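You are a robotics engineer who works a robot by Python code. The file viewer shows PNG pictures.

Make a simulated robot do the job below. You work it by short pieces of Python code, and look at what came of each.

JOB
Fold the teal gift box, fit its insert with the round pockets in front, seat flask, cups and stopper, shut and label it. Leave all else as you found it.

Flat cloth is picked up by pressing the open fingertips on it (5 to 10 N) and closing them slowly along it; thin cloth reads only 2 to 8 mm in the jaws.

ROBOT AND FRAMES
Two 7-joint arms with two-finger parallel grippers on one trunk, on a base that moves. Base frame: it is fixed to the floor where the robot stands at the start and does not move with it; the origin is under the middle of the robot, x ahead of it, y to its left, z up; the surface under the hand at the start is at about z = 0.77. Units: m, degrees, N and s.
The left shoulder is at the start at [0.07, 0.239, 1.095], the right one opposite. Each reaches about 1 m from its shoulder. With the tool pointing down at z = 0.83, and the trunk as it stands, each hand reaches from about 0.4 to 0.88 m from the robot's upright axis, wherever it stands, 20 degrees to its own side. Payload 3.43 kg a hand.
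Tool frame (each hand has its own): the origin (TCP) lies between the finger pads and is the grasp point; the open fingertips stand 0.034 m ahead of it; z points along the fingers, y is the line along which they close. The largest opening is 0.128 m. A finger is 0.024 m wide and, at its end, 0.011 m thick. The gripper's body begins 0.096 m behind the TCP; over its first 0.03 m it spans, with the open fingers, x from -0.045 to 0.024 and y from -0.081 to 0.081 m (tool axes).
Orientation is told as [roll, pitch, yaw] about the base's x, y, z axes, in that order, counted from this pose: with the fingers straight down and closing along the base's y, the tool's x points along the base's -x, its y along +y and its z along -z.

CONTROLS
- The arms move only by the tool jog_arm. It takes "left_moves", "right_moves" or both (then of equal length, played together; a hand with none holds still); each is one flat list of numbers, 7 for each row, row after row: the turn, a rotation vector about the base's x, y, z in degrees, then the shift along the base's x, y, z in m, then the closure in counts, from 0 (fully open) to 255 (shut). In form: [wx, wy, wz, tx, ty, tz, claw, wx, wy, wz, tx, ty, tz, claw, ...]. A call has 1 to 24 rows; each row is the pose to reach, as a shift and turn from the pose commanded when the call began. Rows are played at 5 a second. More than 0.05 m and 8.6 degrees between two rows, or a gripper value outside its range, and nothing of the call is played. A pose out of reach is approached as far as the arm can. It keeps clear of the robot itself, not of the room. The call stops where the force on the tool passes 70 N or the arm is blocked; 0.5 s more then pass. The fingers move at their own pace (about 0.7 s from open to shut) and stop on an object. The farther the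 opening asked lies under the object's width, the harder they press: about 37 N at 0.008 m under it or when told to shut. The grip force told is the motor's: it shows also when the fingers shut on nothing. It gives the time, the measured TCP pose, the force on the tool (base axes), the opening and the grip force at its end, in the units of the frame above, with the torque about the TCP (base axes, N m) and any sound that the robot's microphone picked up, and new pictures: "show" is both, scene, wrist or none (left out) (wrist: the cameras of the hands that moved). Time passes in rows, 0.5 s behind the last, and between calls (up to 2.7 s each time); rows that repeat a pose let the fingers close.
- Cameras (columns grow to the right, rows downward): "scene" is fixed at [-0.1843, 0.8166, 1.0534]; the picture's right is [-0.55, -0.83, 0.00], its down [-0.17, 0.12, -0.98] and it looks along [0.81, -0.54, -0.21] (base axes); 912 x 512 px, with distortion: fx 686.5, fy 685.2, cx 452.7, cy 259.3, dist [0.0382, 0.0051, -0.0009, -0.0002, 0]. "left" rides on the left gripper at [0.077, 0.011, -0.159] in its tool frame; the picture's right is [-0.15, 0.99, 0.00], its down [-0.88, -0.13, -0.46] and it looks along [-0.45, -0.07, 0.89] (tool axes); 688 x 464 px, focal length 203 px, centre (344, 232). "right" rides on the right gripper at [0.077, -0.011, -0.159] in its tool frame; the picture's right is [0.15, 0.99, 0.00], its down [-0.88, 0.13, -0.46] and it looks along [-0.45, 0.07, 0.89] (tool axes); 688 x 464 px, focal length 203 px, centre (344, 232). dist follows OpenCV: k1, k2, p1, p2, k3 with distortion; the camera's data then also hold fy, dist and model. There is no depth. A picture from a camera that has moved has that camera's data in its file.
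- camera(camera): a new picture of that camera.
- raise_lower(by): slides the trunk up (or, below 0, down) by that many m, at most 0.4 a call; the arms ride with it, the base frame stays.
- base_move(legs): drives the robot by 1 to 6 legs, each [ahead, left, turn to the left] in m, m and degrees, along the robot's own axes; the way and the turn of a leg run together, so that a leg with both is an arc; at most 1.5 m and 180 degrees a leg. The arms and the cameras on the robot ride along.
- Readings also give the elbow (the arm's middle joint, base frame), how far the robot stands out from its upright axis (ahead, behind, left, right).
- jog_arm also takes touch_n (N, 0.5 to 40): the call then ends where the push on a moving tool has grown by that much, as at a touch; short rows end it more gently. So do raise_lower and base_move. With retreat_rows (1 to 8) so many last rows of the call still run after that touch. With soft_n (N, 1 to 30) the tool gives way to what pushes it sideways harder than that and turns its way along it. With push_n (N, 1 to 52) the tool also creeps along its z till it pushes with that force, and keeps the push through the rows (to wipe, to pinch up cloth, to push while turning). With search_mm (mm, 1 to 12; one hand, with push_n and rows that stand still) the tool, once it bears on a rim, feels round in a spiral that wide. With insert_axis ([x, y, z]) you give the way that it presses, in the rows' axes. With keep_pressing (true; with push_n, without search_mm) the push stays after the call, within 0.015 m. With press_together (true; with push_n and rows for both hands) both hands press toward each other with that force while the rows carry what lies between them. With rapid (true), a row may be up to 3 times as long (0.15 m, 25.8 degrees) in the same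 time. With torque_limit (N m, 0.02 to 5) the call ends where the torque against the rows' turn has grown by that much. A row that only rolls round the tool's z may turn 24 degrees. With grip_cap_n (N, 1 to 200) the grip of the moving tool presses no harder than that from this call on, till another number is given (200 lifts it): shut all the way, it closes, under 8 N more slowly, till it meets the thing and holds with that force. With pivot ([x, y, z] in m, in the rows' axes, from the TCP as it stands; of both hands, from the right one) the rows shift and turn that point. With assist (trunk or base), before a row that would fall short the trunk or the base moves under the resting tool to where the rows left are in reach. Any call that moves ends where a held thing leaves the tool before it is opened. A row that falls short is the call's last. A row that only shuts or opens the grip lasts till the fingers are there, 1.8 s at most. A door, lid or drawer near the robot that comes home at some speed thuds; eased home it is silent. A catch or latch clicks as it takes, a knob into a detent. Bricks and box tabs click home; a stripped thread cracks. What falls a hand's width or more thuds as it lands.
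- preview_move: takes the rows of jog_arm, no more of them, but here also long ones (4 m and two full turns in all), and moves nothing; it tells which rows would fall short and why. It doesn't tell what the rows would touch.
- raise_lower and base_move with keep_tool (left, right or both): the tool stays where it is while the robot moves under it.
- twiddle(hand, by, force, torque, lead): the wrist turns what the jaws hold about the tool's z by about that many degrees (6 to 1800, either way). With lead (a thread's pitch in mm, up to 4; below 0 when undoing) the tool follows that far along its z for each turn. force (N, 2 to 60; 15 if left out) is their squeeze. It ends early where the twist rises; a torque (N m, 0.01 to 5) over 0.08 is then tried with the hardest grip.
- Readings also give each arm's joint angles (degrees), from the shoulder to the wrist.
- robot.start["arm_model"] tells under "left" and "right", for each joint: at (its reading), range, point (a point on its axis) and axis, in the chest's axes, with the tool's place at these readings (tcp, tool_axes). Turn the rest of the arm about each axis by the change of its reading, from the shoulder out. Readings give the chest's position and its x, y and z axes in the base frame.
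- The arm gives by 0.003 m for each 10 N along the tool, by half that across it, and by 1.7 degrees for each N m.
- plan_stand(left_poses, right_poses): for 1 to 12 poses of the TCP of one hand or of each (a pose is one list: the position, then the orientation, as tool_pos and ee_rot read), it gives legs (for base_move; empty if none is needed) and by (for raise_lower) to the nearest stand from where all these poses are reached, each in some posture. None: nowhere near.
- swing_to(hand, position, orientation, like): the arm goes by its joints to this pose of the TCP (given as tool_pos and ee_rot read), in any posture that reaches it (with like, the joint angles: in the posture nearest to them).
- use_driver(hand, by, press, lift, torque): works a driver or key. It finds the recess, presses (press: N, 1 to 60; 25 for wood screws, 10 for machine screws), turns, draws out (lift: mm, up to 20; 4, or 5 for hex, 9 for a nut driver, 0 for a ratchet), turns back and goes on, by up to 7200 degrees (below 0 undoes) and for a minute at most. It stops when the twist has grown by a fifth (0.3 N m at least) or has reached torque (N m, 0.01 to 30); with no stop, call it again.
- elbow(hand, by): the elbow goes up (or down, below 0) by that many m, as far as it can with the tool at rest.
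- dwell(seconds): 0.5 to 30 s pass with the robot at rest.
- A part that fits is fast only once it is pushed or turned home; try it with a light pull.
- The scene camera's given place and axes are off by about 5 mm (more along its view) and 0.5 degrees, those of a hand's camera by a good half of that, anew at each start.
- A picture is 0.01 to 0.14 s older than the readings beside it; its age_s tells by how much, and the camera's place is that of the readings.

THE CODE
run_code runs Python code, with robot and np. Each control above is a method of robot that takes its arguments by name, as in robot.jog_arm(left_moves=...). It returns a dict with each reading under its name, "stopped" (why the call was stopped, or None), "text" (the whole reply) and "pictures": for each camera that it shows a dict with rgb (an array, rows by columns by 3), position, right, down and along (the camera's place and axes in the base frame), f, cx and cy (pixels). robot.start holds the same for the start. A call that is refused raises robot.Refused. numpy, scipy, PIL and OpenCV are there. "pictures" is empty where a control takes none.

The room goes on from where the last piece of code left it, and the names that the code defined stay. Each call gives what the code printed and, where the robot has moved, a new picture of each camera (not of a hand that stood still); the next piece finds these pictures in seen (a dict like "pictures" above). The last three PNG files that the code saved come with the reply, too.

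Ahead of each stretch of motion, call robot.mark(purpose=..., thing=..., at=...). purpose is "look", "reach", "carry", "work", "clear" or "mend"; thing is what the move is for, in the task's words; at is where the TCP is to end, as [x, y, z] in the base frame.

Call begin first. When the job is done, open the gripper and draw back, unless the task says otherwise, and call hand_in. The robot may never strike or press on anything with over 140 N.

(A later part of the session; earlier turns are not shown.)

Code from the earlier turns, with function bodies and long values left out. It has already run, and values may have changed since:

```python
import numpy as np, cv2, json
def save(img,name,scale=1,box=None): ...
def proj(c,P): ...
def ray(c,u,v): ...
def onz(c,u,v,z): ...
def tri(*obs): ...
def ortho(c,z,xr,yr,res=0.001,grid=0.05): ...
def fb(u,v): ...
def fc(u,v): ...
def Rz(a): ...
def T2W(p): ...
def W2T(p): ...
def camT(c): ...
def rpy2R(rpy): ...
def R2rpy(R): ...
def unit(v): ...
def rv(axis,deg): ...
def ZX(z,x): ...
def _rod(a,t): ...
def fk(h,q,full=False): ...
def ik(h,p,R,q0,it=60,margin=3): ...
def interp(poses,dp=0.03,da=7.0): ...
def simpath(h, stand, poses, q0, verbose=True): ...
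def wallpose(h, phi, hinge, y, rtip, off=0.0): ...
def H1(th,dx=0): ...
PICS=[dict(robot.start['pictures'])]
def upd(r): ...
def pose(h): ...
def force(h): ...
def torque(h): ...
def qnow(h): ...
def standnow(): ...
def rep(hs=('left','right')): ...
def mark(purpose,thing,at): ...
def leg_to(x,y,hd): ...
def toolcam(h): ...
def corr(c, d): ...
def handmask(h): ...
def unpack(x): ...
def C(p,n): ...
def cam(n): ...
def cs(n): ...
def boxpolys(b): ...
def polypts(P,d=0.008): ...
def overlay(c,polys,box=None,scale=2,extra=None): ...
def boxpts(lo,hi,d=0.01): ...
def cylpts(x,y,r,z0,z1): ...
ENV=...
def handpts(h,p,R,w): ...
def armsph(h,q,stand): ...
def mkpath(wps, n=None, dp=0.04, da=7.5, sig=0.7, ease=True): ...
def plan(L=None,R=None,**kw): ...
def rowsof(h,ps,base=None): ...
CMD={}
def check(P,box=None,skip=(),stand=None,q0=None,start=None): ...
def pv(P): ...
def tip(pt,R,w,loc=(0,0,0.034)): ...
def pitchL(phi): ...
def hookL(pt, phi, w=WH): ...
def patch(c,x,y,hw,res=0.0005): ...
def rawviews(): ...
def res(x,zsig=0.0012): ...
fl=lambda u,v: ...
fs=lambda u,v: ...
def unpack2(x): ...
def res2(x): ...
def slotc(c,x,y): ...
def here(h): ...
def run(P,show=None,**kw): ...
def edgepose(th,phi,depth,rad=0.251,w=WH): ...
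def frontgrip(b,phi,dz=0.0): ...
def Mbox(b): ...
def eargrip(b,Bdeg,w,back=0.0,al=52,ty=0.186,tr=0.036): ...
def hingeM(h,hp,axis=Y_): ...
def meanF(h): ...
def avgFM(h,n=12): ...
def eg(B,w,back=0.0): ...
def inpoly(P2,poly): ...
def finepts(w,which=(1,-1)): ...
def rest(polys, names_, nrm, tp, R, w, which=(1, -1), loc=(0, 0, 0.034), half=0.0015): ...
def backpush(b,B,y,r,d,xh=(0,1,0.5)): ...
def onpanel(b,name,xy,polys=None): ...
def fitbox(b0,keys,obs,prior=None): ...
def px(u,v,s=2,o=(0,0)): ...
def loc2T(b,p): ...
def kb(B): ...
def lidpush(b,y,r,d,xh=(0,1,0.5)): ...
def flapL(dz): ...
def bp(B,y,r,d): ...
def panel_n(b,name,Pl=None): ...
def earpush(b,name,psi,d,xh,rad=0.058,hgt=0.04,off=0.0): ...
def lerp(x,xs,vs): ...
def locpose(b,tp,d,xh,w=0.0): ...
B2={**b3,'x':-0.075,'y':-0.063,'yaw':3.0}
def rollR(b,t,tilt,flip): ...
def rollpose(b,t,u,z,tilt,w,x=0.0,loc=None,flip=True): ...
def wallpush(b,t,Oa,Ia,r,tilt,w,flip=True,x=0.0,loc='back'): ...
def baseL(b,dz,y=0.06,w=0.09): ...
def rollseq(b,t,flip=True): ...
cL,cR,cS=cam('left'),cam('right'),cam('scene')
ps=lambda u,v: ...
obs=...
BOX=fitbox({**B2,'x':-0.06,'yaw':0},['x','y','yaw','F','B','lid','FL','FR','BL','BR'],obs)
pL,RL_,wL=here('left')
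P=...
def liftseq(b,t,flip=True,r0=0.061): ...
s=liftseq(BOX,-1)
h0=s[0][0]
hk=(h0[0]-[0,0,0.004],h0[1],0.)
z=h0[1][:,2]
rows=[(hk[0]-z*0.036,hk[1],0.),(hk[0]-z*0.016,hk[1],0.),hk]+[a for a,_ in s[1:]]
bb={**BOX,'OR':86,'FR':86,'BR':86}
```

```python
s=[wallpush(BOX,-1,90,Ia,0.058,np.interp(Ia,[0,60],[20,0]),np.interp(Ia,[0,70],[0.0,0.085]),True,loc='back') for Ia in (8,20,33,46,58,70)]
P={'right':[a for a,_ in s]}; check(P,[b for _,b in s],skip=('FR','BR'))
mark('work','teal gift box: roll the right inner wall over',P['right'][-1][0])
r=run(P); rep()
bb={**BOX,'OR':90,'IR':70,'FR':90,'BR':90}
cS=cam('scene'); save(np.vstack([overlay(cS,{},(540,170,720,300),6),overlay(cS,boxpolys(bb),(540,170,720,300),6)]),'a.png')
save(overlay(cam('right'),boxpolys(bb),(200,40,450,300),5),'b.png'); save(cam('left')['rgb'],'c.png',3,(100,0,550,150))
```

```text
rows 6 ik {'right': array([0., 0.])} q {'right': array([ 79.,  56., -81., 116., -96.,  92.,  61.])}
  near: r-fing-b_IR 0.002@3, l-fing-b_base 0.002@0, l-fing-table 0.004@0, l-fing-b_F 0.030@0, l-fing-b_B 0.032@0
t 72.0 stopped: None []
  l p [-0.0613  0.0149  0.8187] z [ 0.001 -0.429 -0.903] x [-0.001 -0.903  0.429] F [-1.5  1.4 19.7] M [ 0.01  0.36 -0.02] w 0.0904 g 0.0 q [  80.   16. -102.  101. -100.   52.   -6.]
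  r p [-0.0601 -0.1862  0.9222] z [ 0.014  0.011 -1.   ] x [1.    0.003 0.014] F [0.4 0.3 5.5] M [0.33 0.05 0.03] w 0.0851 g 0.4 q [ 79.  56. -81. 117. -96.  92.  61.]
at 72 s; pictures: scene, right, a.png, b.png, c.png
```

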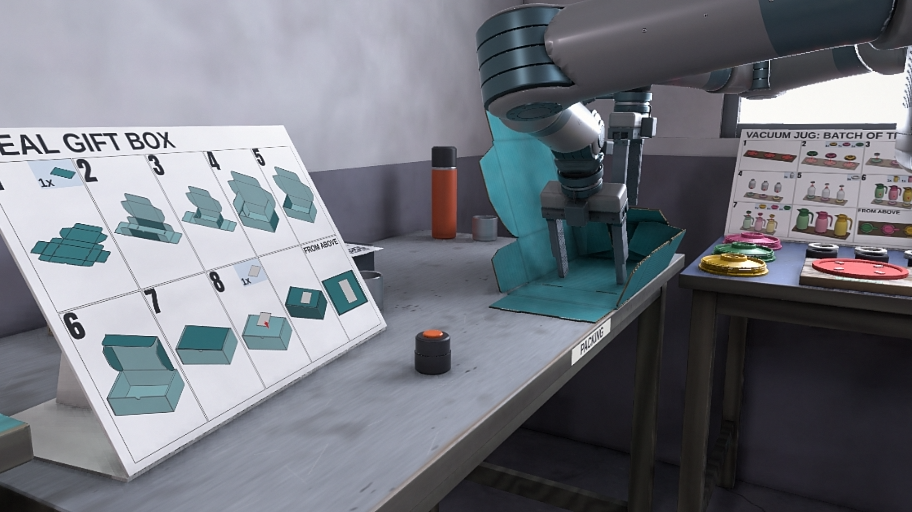

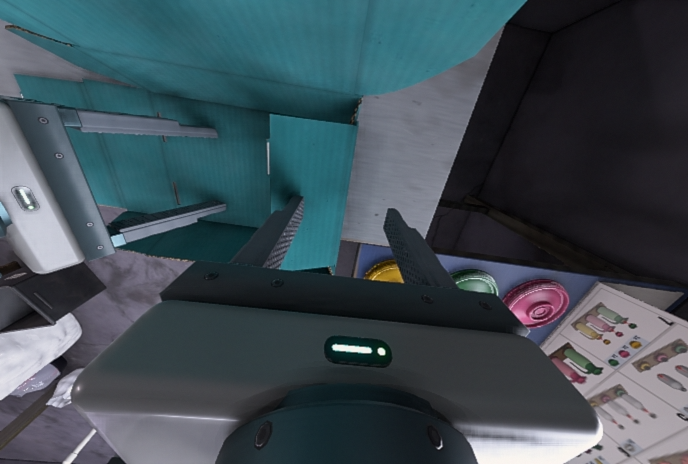

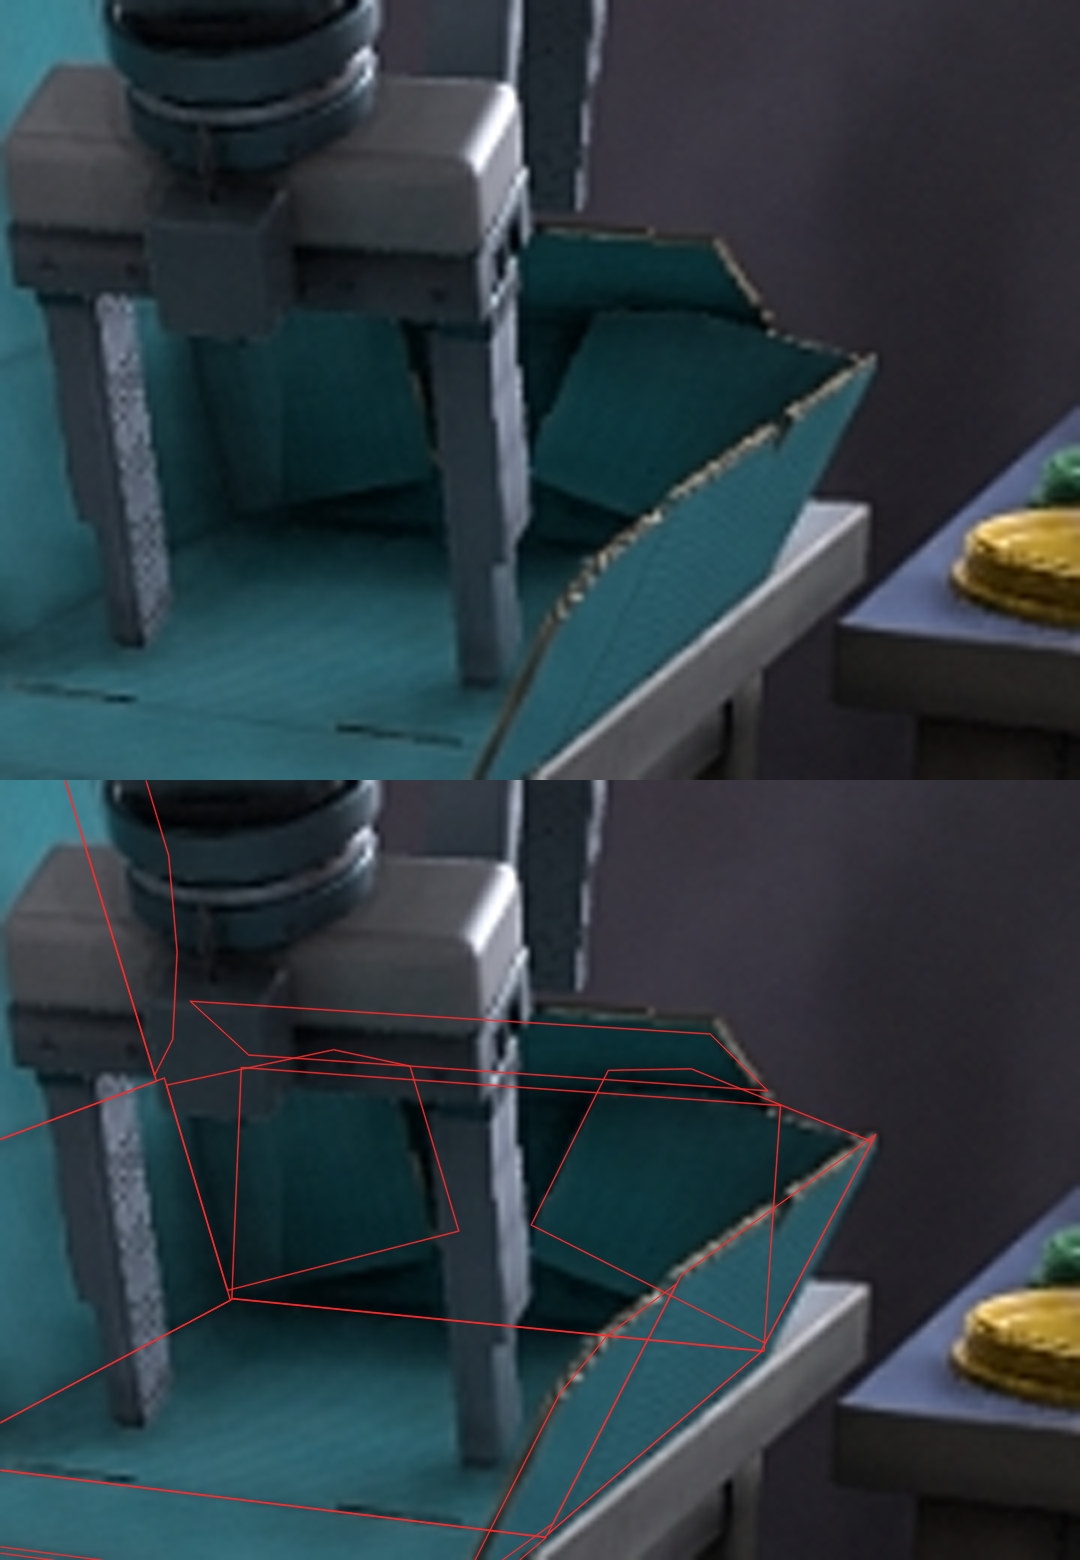

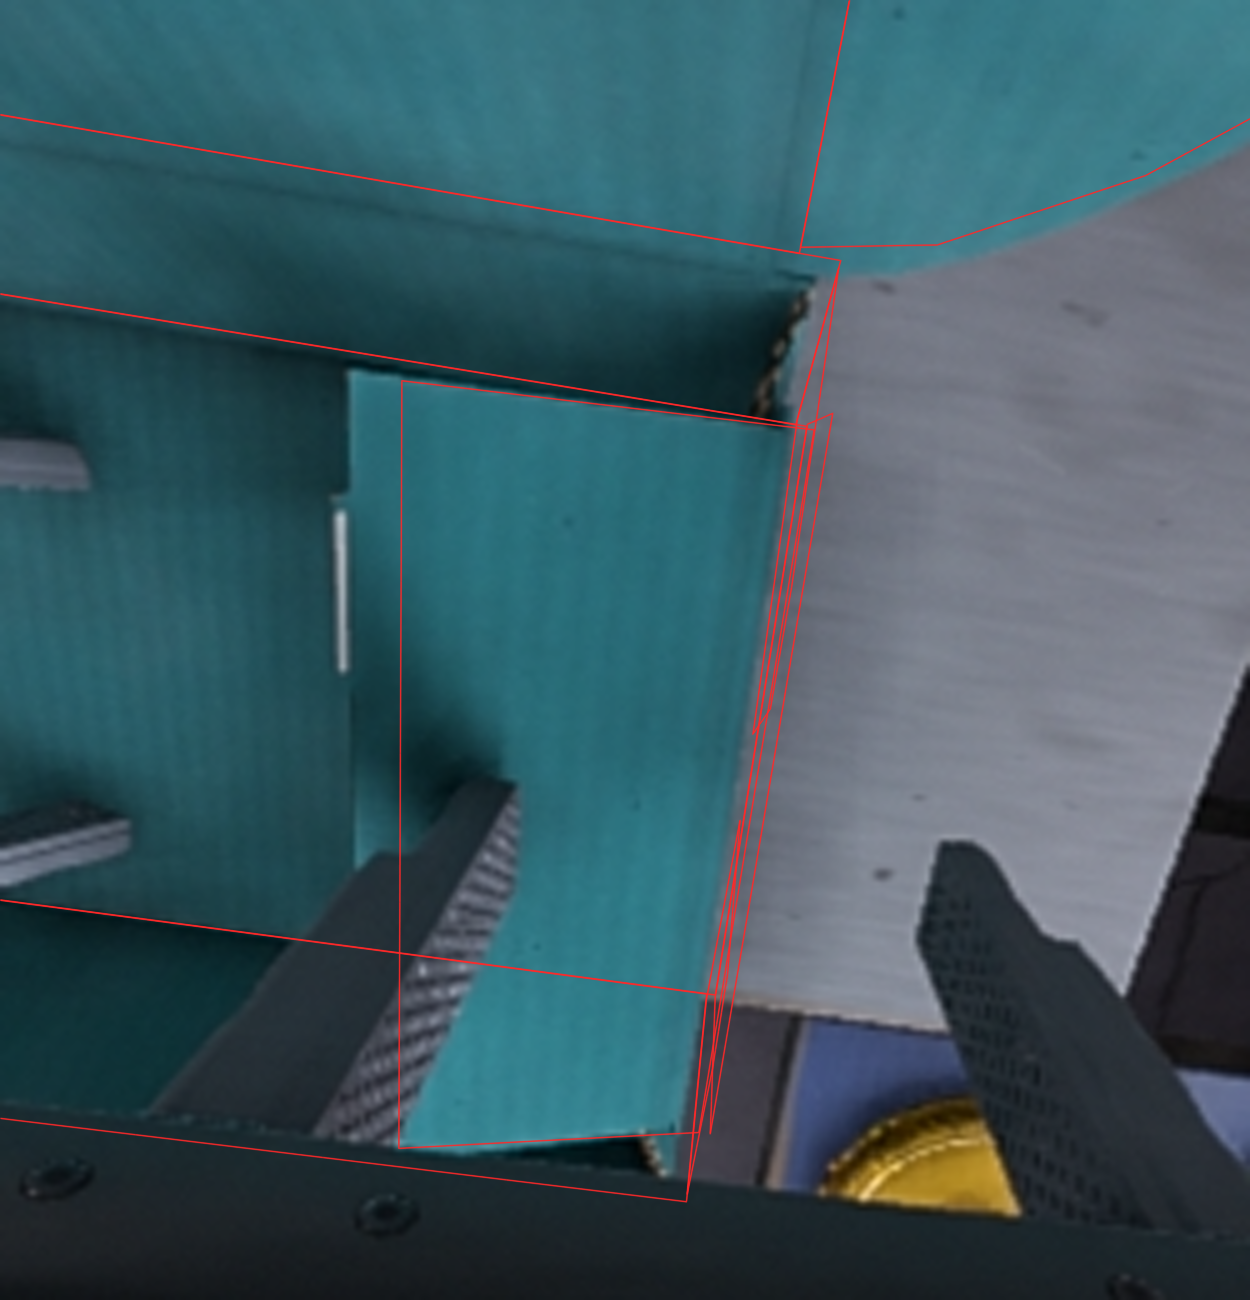

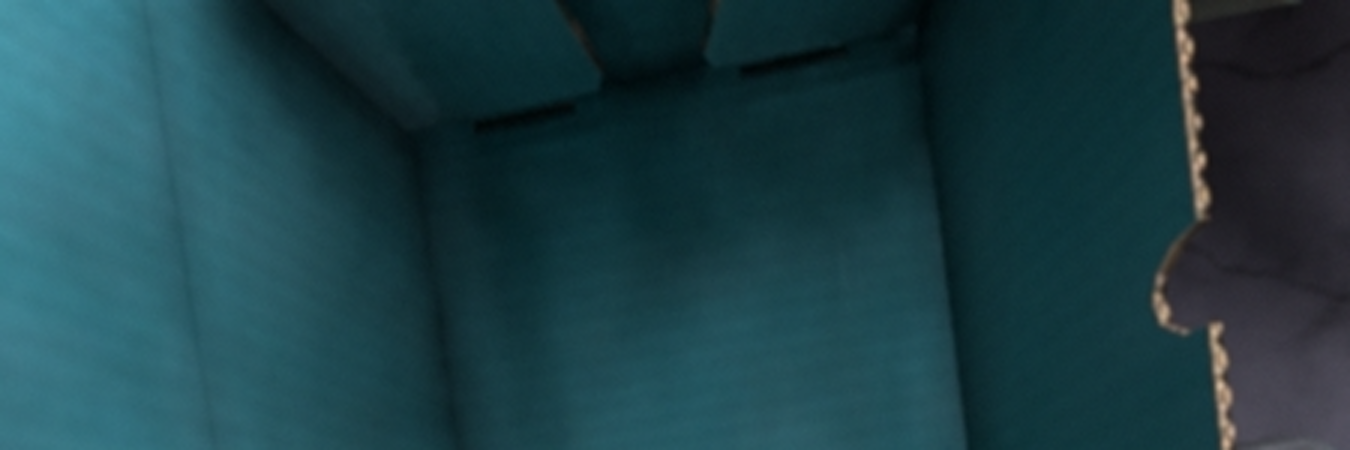

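```python
cL,cR,cS=cam('left'),cam('right'),cam('scene'); ps=lambda u,v:px(u,v,6,(540,170)); pr=lambda u,v:px(u,v,5,(200,40)); pl=lambda u,v:px(u,v,3,(100,0))
obs=[(cR,'IR',(0.0805,-0.2955),pr(348,370)),(cR,'IR',(0.084,-0.219),pr(775,427)),(cR,'IR',(-0.084,-0.219),pr(660,1130)),(cS,'IR',(-0.0805,-0.2955),ps(717,237)),(cS,'IR',(-0.084,-0.219),ps(768,317)),
(cR,'B',(0.163,-0.131),pr(812,282)),(cS,'F',(-0.163,-0.131),ps(874,358)),(cS,'FR',(-0.147,-0.213),ps(596,317)),(cL,'BR',(0.0905,-0.213),pl(604,88)),(cL,'FR',(-0.0905,-0.213),pl(706,62))]
bb=fitbox({**BOX,'OR':95,'IR':60,'FR':100,'BR':100},['OR','IR','F','B','FR','BR'],obs)
Rb,tb=Mbox(BOX); Pl=boxpolys(bb)
for n in ('OR','IR','FR','BR'): print(n,((Pl[n]-tb)@Rb).round(4).tolist())
p,R,w=here('right'); print('inner tip pad/back',[((p+R@[0,-(w/2+k),0.034])-tb)@Rb for k in (0,0.011)], (pose('right')[0]-p))
save(overlay(cS,Pl,(540,170,720,300),7),'a.png')
```

```text
{'OR': 96.5357, 'IR': 58.4025, 'F': 68.4589, 'B': 72.4783, 'FR': 110.8523, 'BR': 108.4704} res [0.7 1.5 1.  1.8 1.2 4.9 1.1 0.9 0.4 0.3]
OR [[-0.0875, -0.134, 0.001], [0.0875, -0.134, 0.001], [0.0875, -0.125, 0.0795], [-0.0875, -0.125, 0.0795]]
IR [[-0.084, -0.1215, 0.0844], [0.084, -0.1215, 0.0844], [0.0805, -0.0522, 0.1168], [-0.0805, -0.0522, 0.1168]]
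FR [[-0.0883, -0.131, 0.0043], [-0.017, -0.1018, 0.0324], [-0.0378, -0.1018, 0.0849], [-0.0622, -0.11, 0.0882], [-0.1149, -0.131, 0.0717]]
BR [[0.0881, -0.131, 0.0043], [0.0139, -0.105, 0.0278], [0.0309, -0.105, 0.0816], [0.0553, -0.1123, 0.0865], [0.1099, -0.131, 0.0735]]
inner tip pad/back [array([-0.    , -0.0876,  0.1062]), array([-0.    , -0.0766,  0.1062])] [0.0005 0.0031 0.002 ]
at 72 s; pictures: a.png
```

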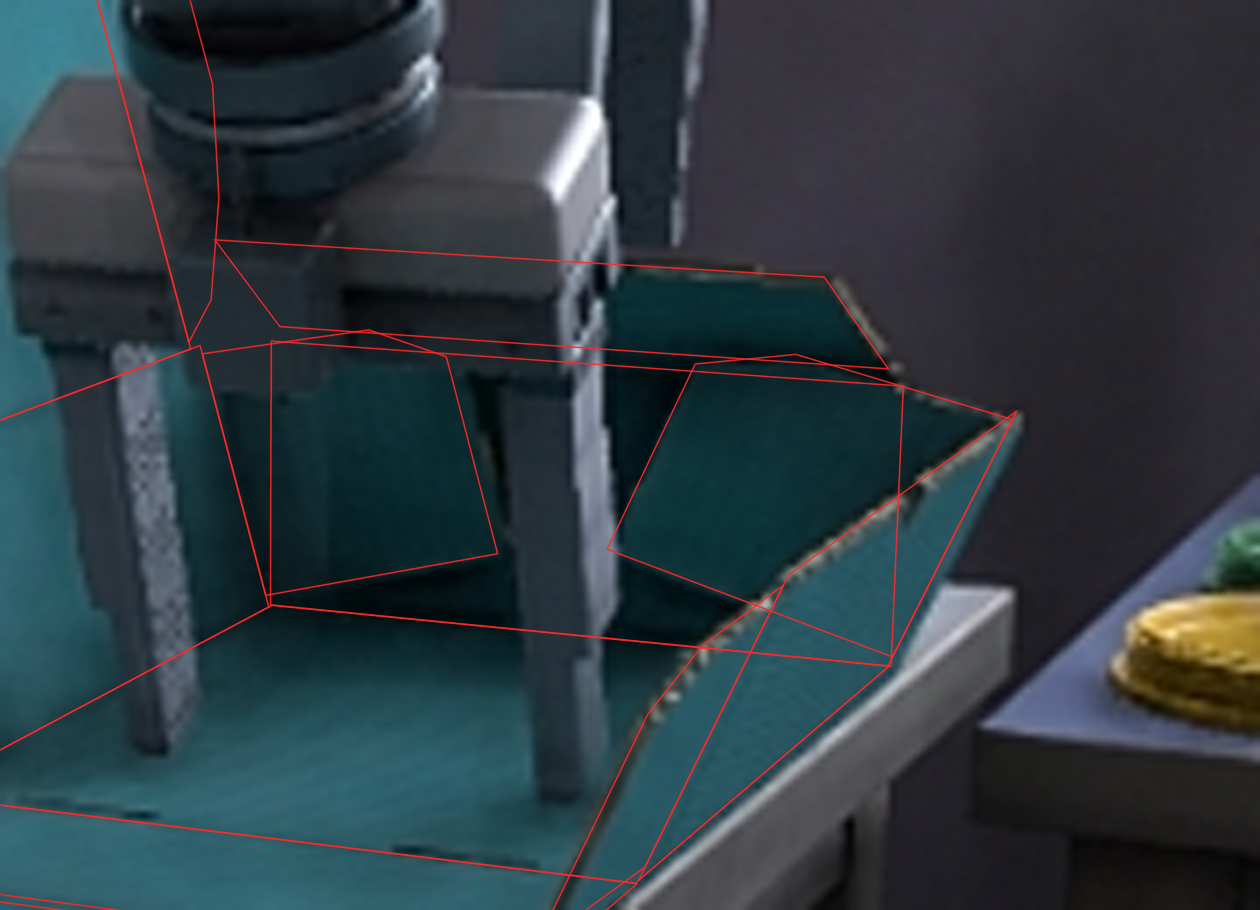

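```python
def pinch(b,t,ui,z,uo,flip=True,tilt=0,x=0.0): return rollpose(b,t,ui,z,tilt,max(uo-ui,0.0),x=x,flip=flip)
P={'right':[pinch(BOX,-1,*a) for a in [(0.089,0.098,0.166),(0.091,0.090,0.158),(0.093,0.083,0.152),(0.094,0.076,0.148),(0.095,0.070,0.145)]]}
r=run(P); rep()
bb={**BOX,'OR':90,'IR':108,'FR':95,'BR':95,'F':80,'B':80}
cS=cam('scene'); save(np.vstack([overlay(cS,{},(540,190,720,300),6),overlay(cS,boxpolys(bb),(540,190,720,300),6)]),'a.png')
save(overlay(cam('right'),boxpolys(bb),(200,40,450,300),5),'b.png'); save(cam('left')['rgb'],'c.png',3,(100,0,550,150))
```

```text
off right [-0.0005  0.0113  0.0187]
t 73.5 stopped: None []
  l p [-0.0614  0.0153  0.8187] z [ 0.002 -0.438 -0.899] x [-0.004 -0.899  0.438] F [ 0.9 -2.4 19.8] M [-0.17  0.44 -0.06] w 0.0904 g 0.4 q [  79.   16. -102.  100. -100.   52.   -6.]
  r p [-0.0611 -0.1679  0.9027] z [ 0.015  0.061 -0.998] x [1.    0.008 0.016] F [-2.6 15.2 39.6] M [ 1.79  0.35 -0.09] w 0.0521 g 8.9 q [ 76.  56. -81. 117. -97.  88.  61.]
at 74 s; pictures: scene, right, a.png, b.png, c.png
```

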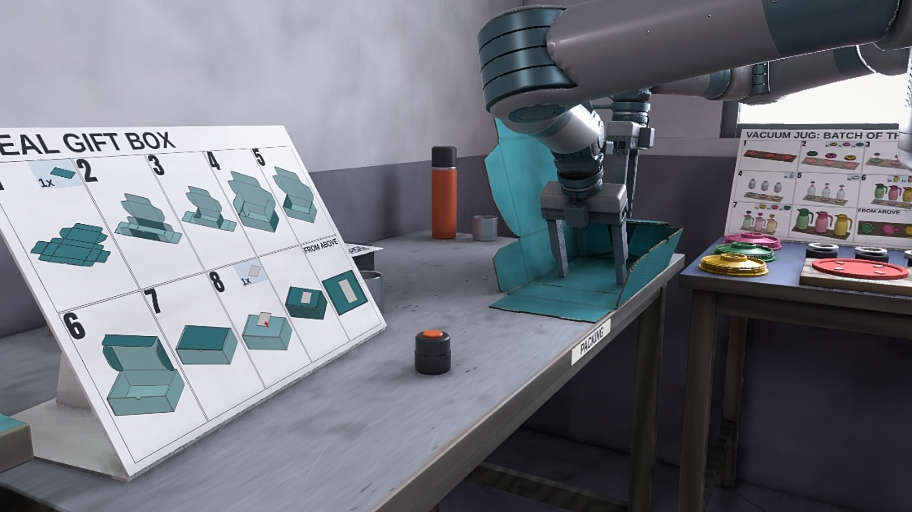

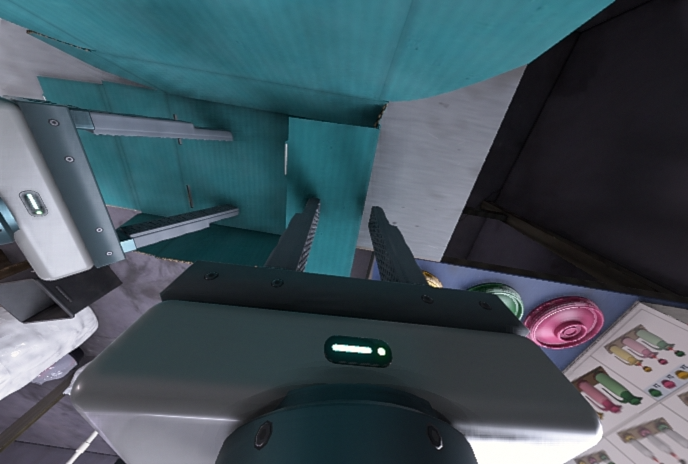

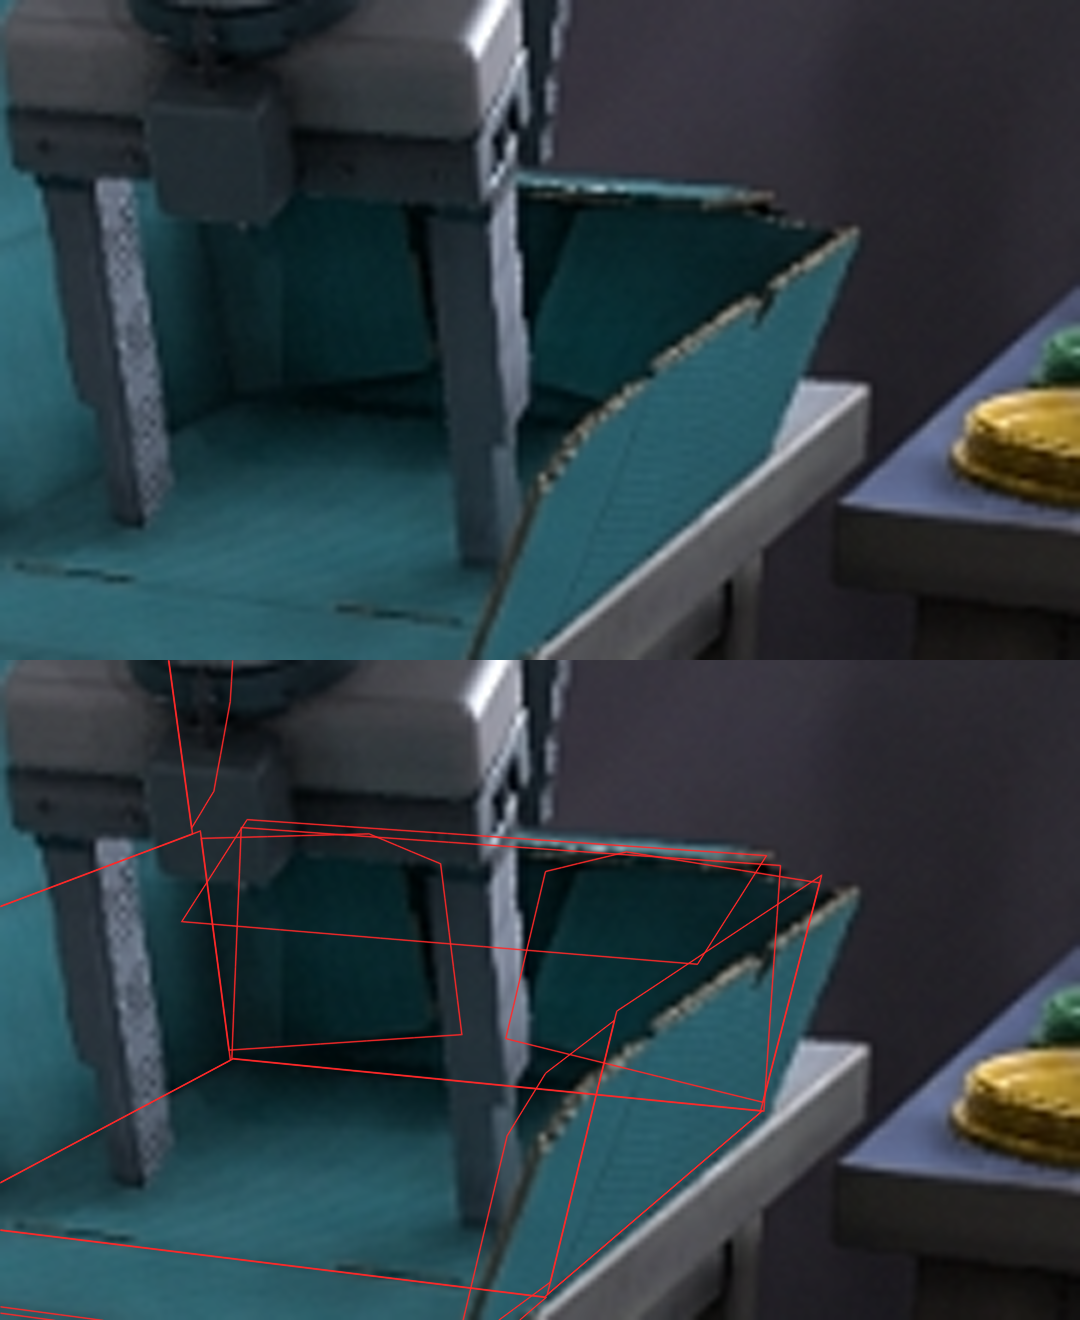

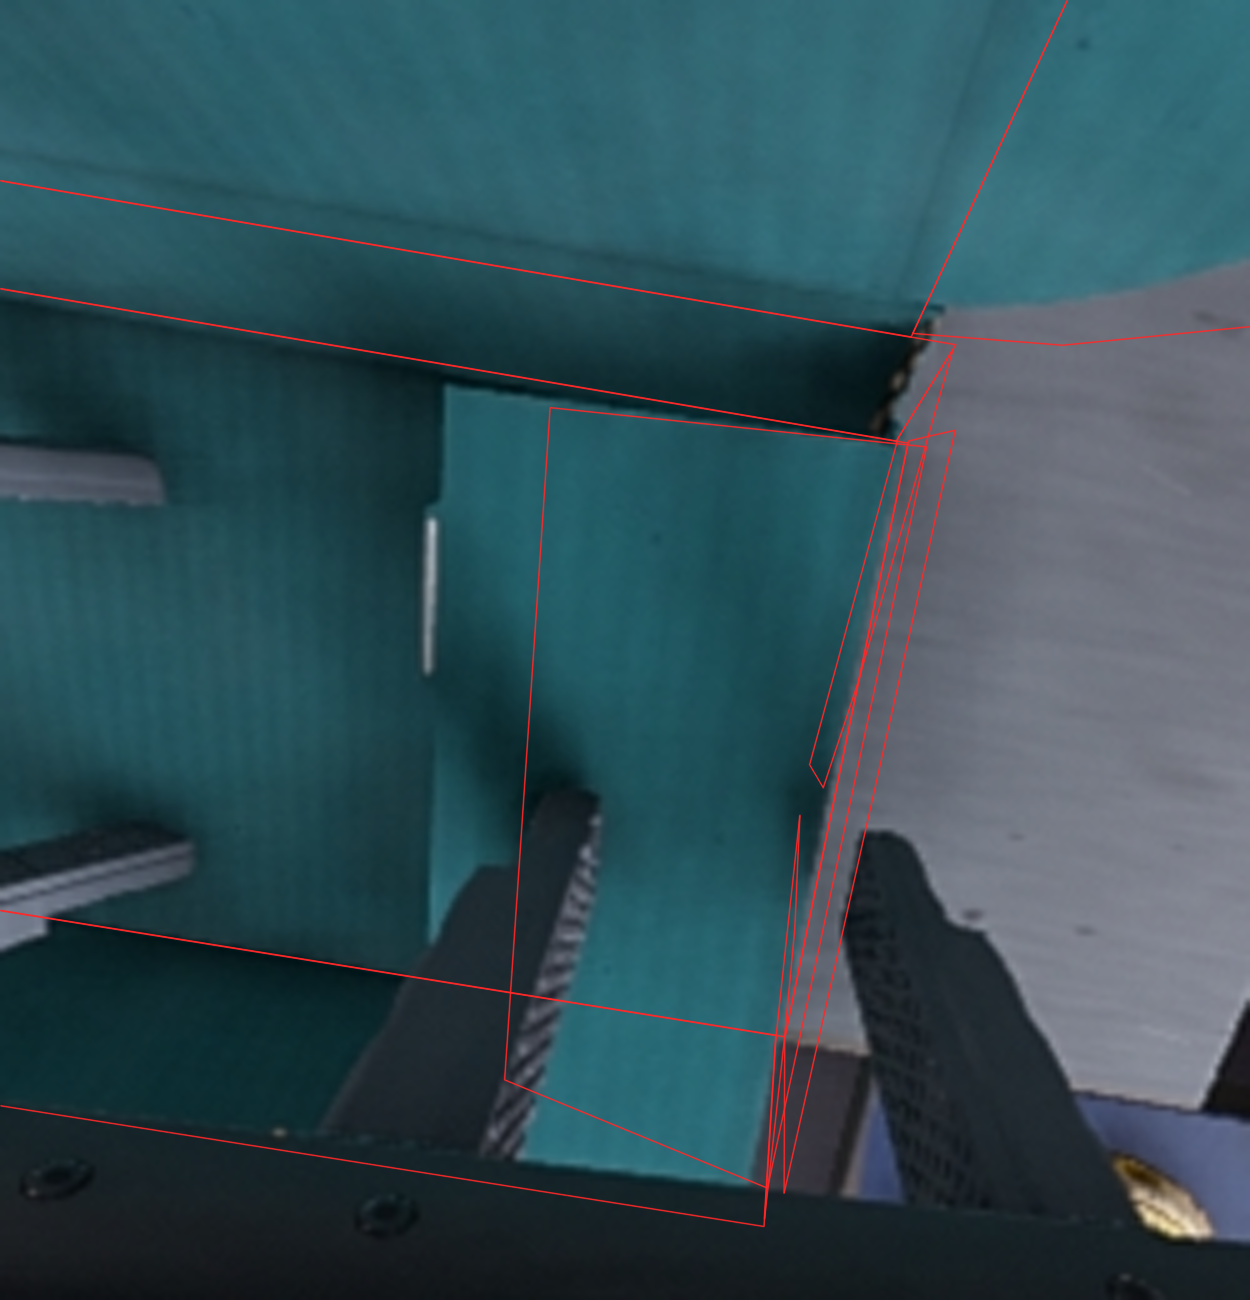

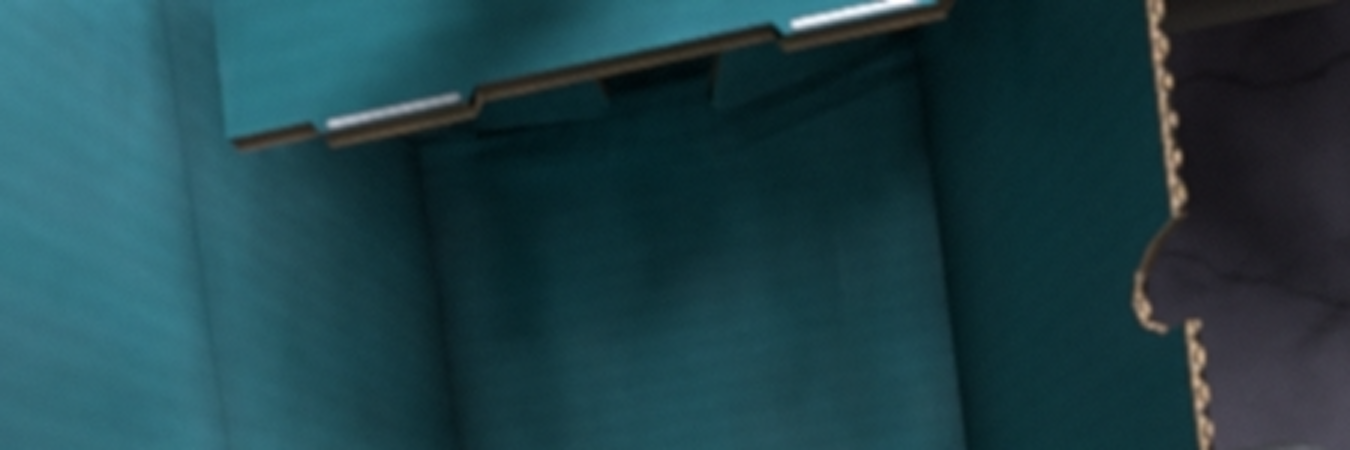

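```python
P={'right':[pinch(BOX,-1,*a) for a in [(0.092,0.090,0.146),(0.095,0.104,0.155),(0.106,0.114,0.172),(0.118,0.121,0.190)]]}
mark('mend','teal gift box: free the right ears',P['right'][-1][0])
r=run(P); rep()
bb={**BOX,'OR':78,'IR':60,'FR':80,'BR':80}
cS=cam('scene'); save(np.vstack([overlay(cS,{},(540,190,720,300),6),overlay(cS,boxpolys(bb),(540,190,720,300),6)]),'a.png')
save(overlay(cam('right'),boxpolys(bb),(200,40,450,300),5),'b.png'); save(cam('left')['rgb'],'c.png',3,(100,0,550,150))
```

```text
t 75.4 stopped: None []
  l p [-0.0614  0.0148  0.8188] z [-0.    -0.429 -0.903] x [-0.004 -0.903  0.429] F [-0.5  2.4 19.1] M [-0.    0.36 -0.06] w 0.0904 g 0.4 q [  80.   16. -102.  101. -101.   52.   -5.]
  r p [-0.0607 -0.213   0.9343] z [ 0.007  0.002 -1.   ] x [1.    0.001 0.007] F [-1.   0.2  1.8] M [ 0.05  0.02 -0.02] w 0.0723 g 0.0 q [ 79.  59. -79. 116. -95.  93.  58.]
at 76 s; pictures: scene, right, a.png, b.png, c.png
```

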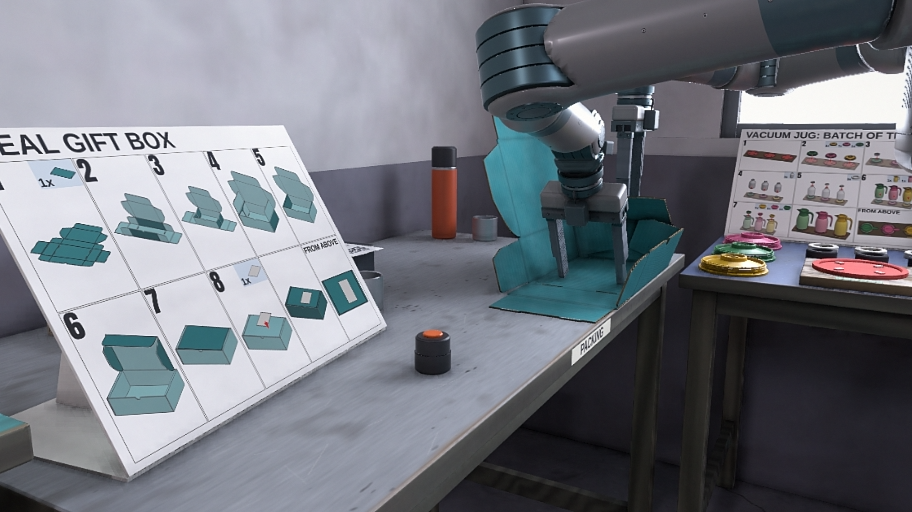

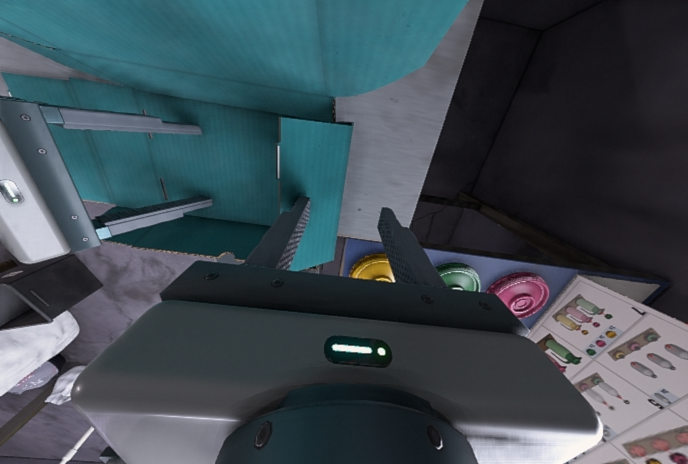

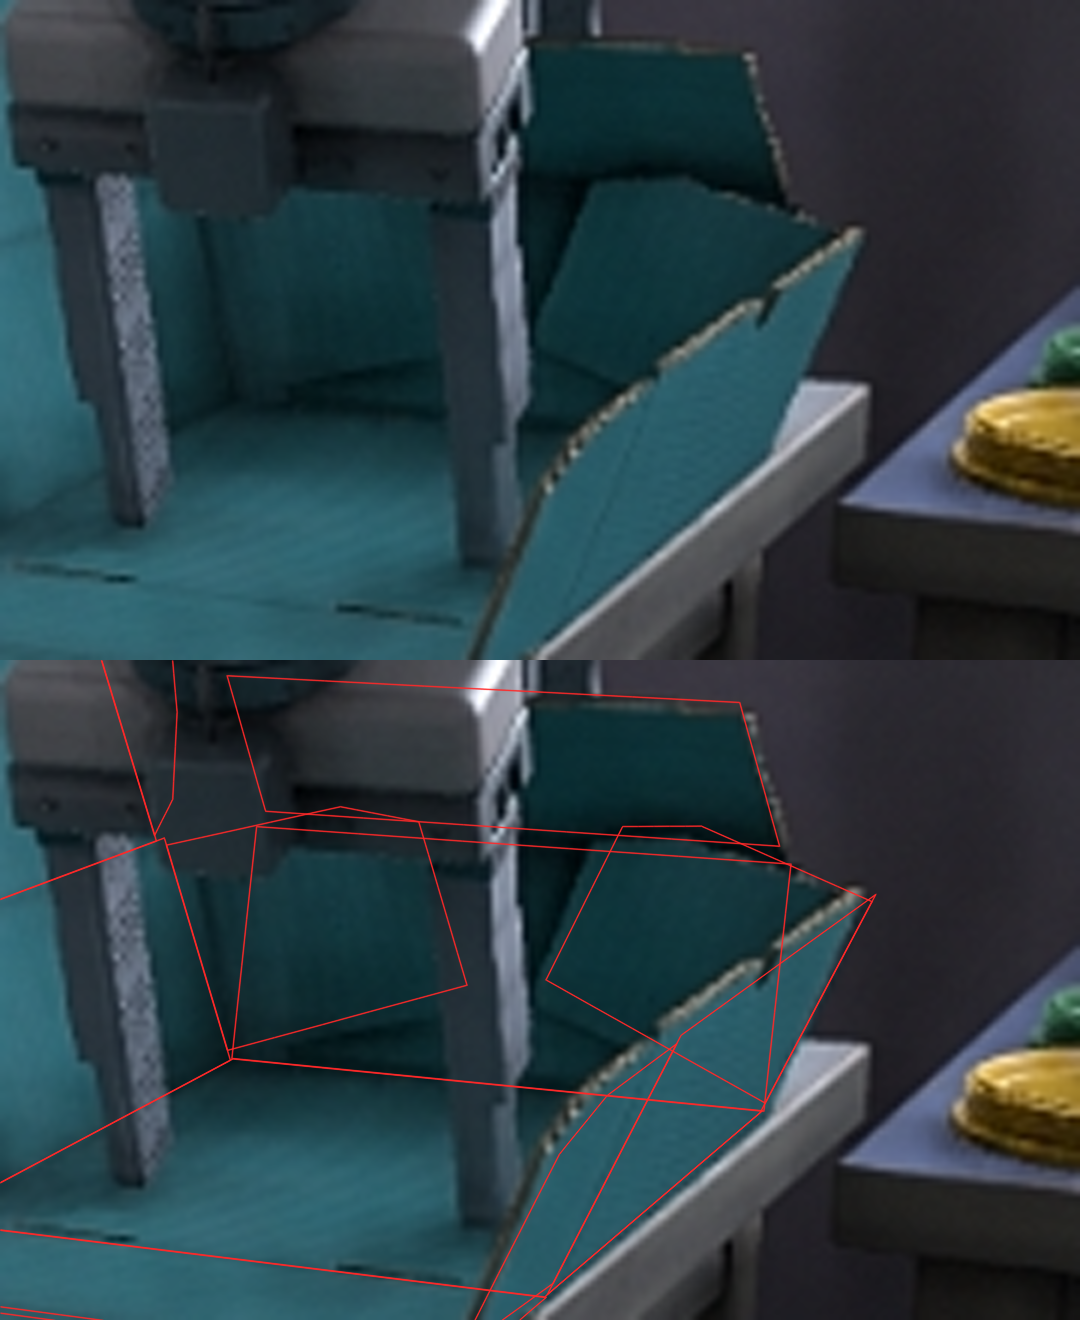

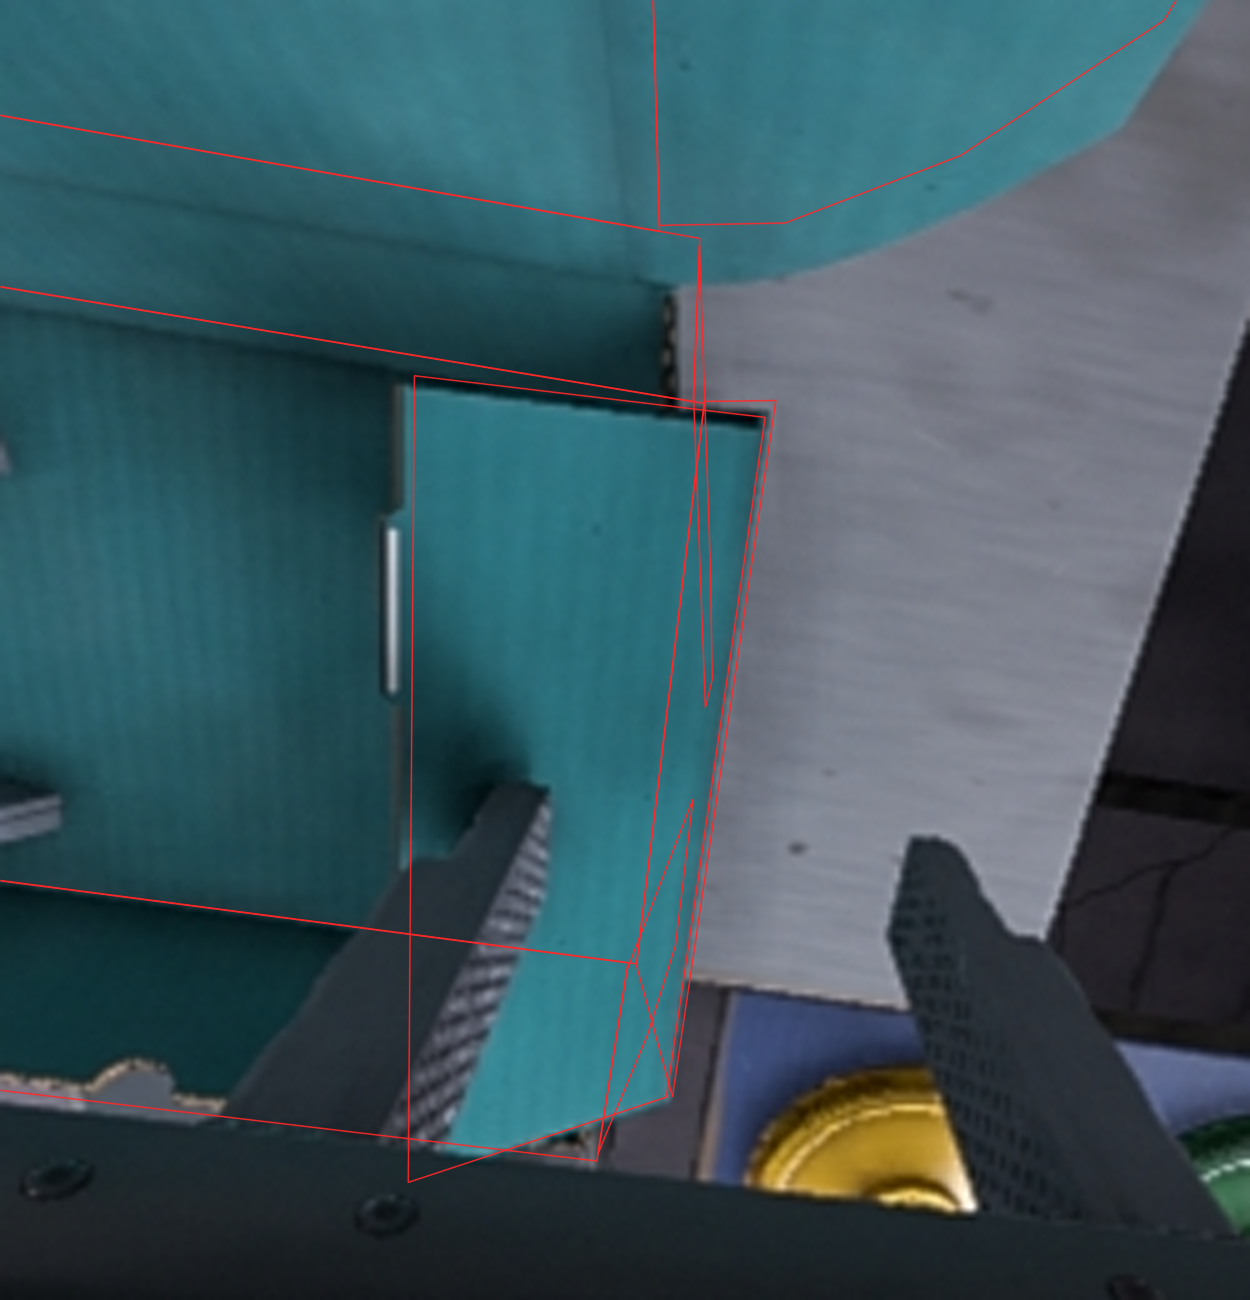

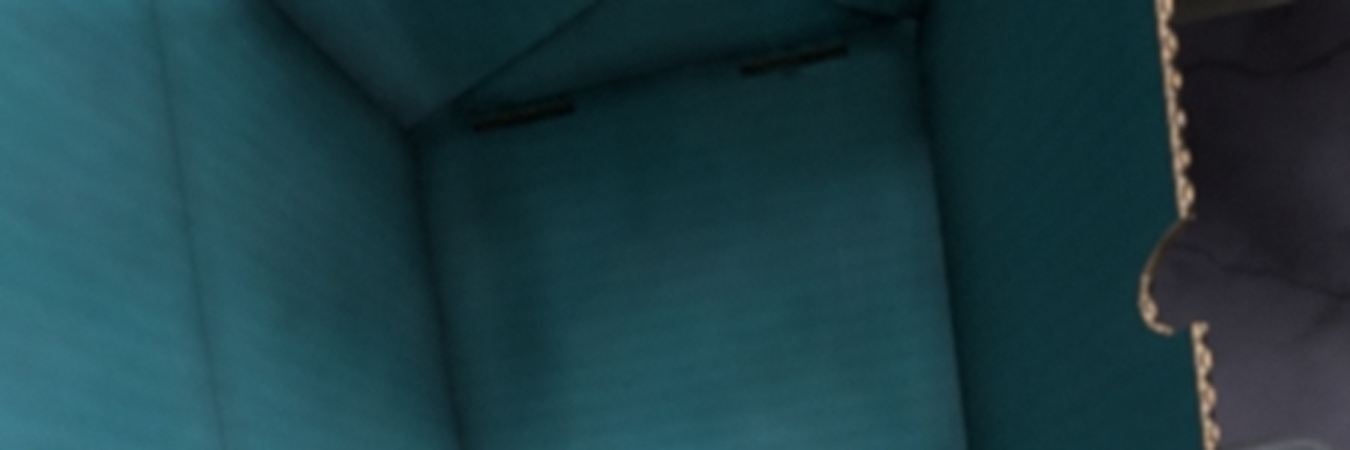

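```python
import inspect, types
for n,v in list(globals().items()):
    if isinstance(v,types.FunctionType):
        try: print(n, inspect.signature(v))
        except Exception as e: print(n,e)
print(BOX); print(CMD)
rep()
for n in ['scene','left','right']:
    c=cam(n); PICS['r_'+n]=c
    print(type(c), list(c.keys()) if isinstance(c,dict) else '')
```

```text
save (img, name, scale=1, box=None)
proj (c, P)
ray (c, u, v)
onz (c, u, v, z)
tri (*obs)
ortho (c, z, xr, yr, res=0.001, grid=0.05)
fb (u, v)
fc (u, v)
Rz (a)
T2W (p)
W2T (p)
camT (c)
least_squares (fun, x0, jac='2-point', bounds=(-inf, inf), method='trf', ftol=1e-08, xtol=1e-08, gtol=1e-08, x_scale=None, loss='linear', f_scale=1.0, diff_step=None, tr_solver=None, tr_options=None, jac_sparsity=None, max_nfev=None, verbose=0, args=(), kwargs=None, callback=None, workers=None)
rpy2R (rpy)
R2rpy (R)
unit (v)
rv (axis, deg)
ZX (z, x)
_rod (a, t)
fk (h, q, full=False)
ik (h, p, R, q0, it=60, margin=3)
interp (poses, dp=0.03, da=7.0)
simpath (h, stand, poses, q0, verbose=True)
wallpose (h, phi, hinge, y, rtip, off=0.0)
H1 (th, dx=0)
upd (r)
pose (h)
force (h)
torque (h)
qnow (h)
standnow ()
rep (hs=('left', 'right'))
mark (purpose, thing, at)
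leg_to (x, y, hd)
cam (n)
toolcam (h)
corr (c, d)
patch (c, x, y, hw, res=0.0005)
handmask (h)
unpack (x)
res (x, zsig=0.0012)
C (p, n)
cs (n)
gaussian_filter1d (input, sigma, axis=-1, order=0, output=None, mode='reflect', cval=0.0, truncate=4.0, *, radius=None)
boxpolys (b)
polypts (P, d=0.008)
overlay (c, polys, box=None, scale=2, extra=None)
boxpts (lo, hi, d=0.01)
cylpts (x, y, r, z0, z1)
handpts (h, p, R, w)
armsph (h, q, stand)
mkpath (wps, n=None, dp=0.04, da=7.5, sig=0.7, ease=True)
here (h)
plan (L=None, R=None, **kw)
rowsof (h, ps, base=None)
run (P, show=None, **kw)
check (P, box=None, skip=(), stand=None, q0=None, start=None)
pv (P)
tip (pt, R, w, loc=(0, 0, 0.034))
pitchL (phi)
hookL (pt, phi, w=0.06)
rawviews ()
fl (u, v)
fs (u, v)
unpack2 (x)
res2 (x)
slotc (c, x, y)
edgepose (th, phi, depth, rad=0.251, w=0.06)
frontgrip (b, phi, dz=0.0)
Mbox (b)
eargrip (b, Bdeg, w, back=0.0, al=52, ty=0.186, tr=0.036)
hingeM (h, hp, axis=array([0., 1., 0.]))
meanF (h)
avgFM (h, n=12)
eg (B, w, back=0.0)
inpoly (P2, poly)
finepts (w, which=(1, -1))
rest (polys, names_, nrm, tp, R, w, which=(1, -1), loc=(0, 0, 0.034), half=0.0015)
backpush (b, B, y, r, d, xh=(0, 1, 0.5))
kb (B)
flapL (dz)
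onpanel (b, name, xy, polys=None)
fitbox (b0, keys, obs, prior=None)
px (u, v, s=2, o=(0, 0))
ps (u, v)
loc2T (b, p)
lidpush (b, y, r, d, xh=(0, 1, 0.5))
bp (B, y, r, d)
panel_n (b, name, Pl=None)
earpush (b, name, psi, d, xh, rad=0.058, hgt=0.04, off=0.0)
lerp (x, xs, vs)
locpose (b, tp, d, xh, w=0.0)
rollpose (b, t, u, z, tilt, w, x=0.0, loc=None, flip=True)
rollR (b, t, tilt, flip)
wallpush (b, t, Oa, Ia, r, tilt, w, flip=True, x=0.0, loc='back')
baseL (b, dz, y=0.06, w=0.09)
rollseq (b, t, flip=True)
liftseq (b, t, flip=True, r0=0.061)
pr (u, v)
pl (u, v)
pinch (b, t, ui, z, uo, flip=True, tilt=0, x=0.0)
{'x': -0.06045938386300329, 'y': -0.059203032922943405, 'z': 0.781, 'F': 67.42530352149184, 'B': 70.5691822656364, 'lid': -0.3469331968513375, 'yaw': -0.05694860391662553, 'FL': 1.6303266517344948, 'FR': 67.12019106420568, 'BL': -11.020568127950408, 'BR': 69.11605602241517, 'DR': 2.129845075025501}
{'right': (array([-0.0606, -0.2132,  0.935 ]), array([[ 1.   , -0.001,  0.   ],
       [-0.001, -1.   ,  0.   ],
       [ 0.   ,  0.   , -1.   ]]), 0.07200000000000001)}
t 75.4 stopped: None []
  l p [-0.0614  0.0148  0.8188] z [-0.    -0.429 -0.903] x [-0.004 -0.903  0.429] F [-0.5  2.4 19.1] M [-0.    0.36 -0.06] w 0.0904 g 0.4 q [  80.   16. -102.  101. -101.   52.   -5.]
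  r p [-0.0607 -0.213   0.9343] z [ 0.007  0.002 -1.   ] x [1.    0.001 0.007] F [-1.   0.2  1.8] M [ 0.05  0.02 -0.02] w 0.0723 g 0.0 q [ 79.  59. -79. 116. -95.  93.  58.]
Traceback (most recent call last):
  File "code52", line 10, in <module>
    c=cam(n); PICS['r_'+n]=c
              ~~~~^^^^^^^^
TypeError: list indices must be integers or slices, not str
at 76 s; pictures: none, as the robot has not moved
```

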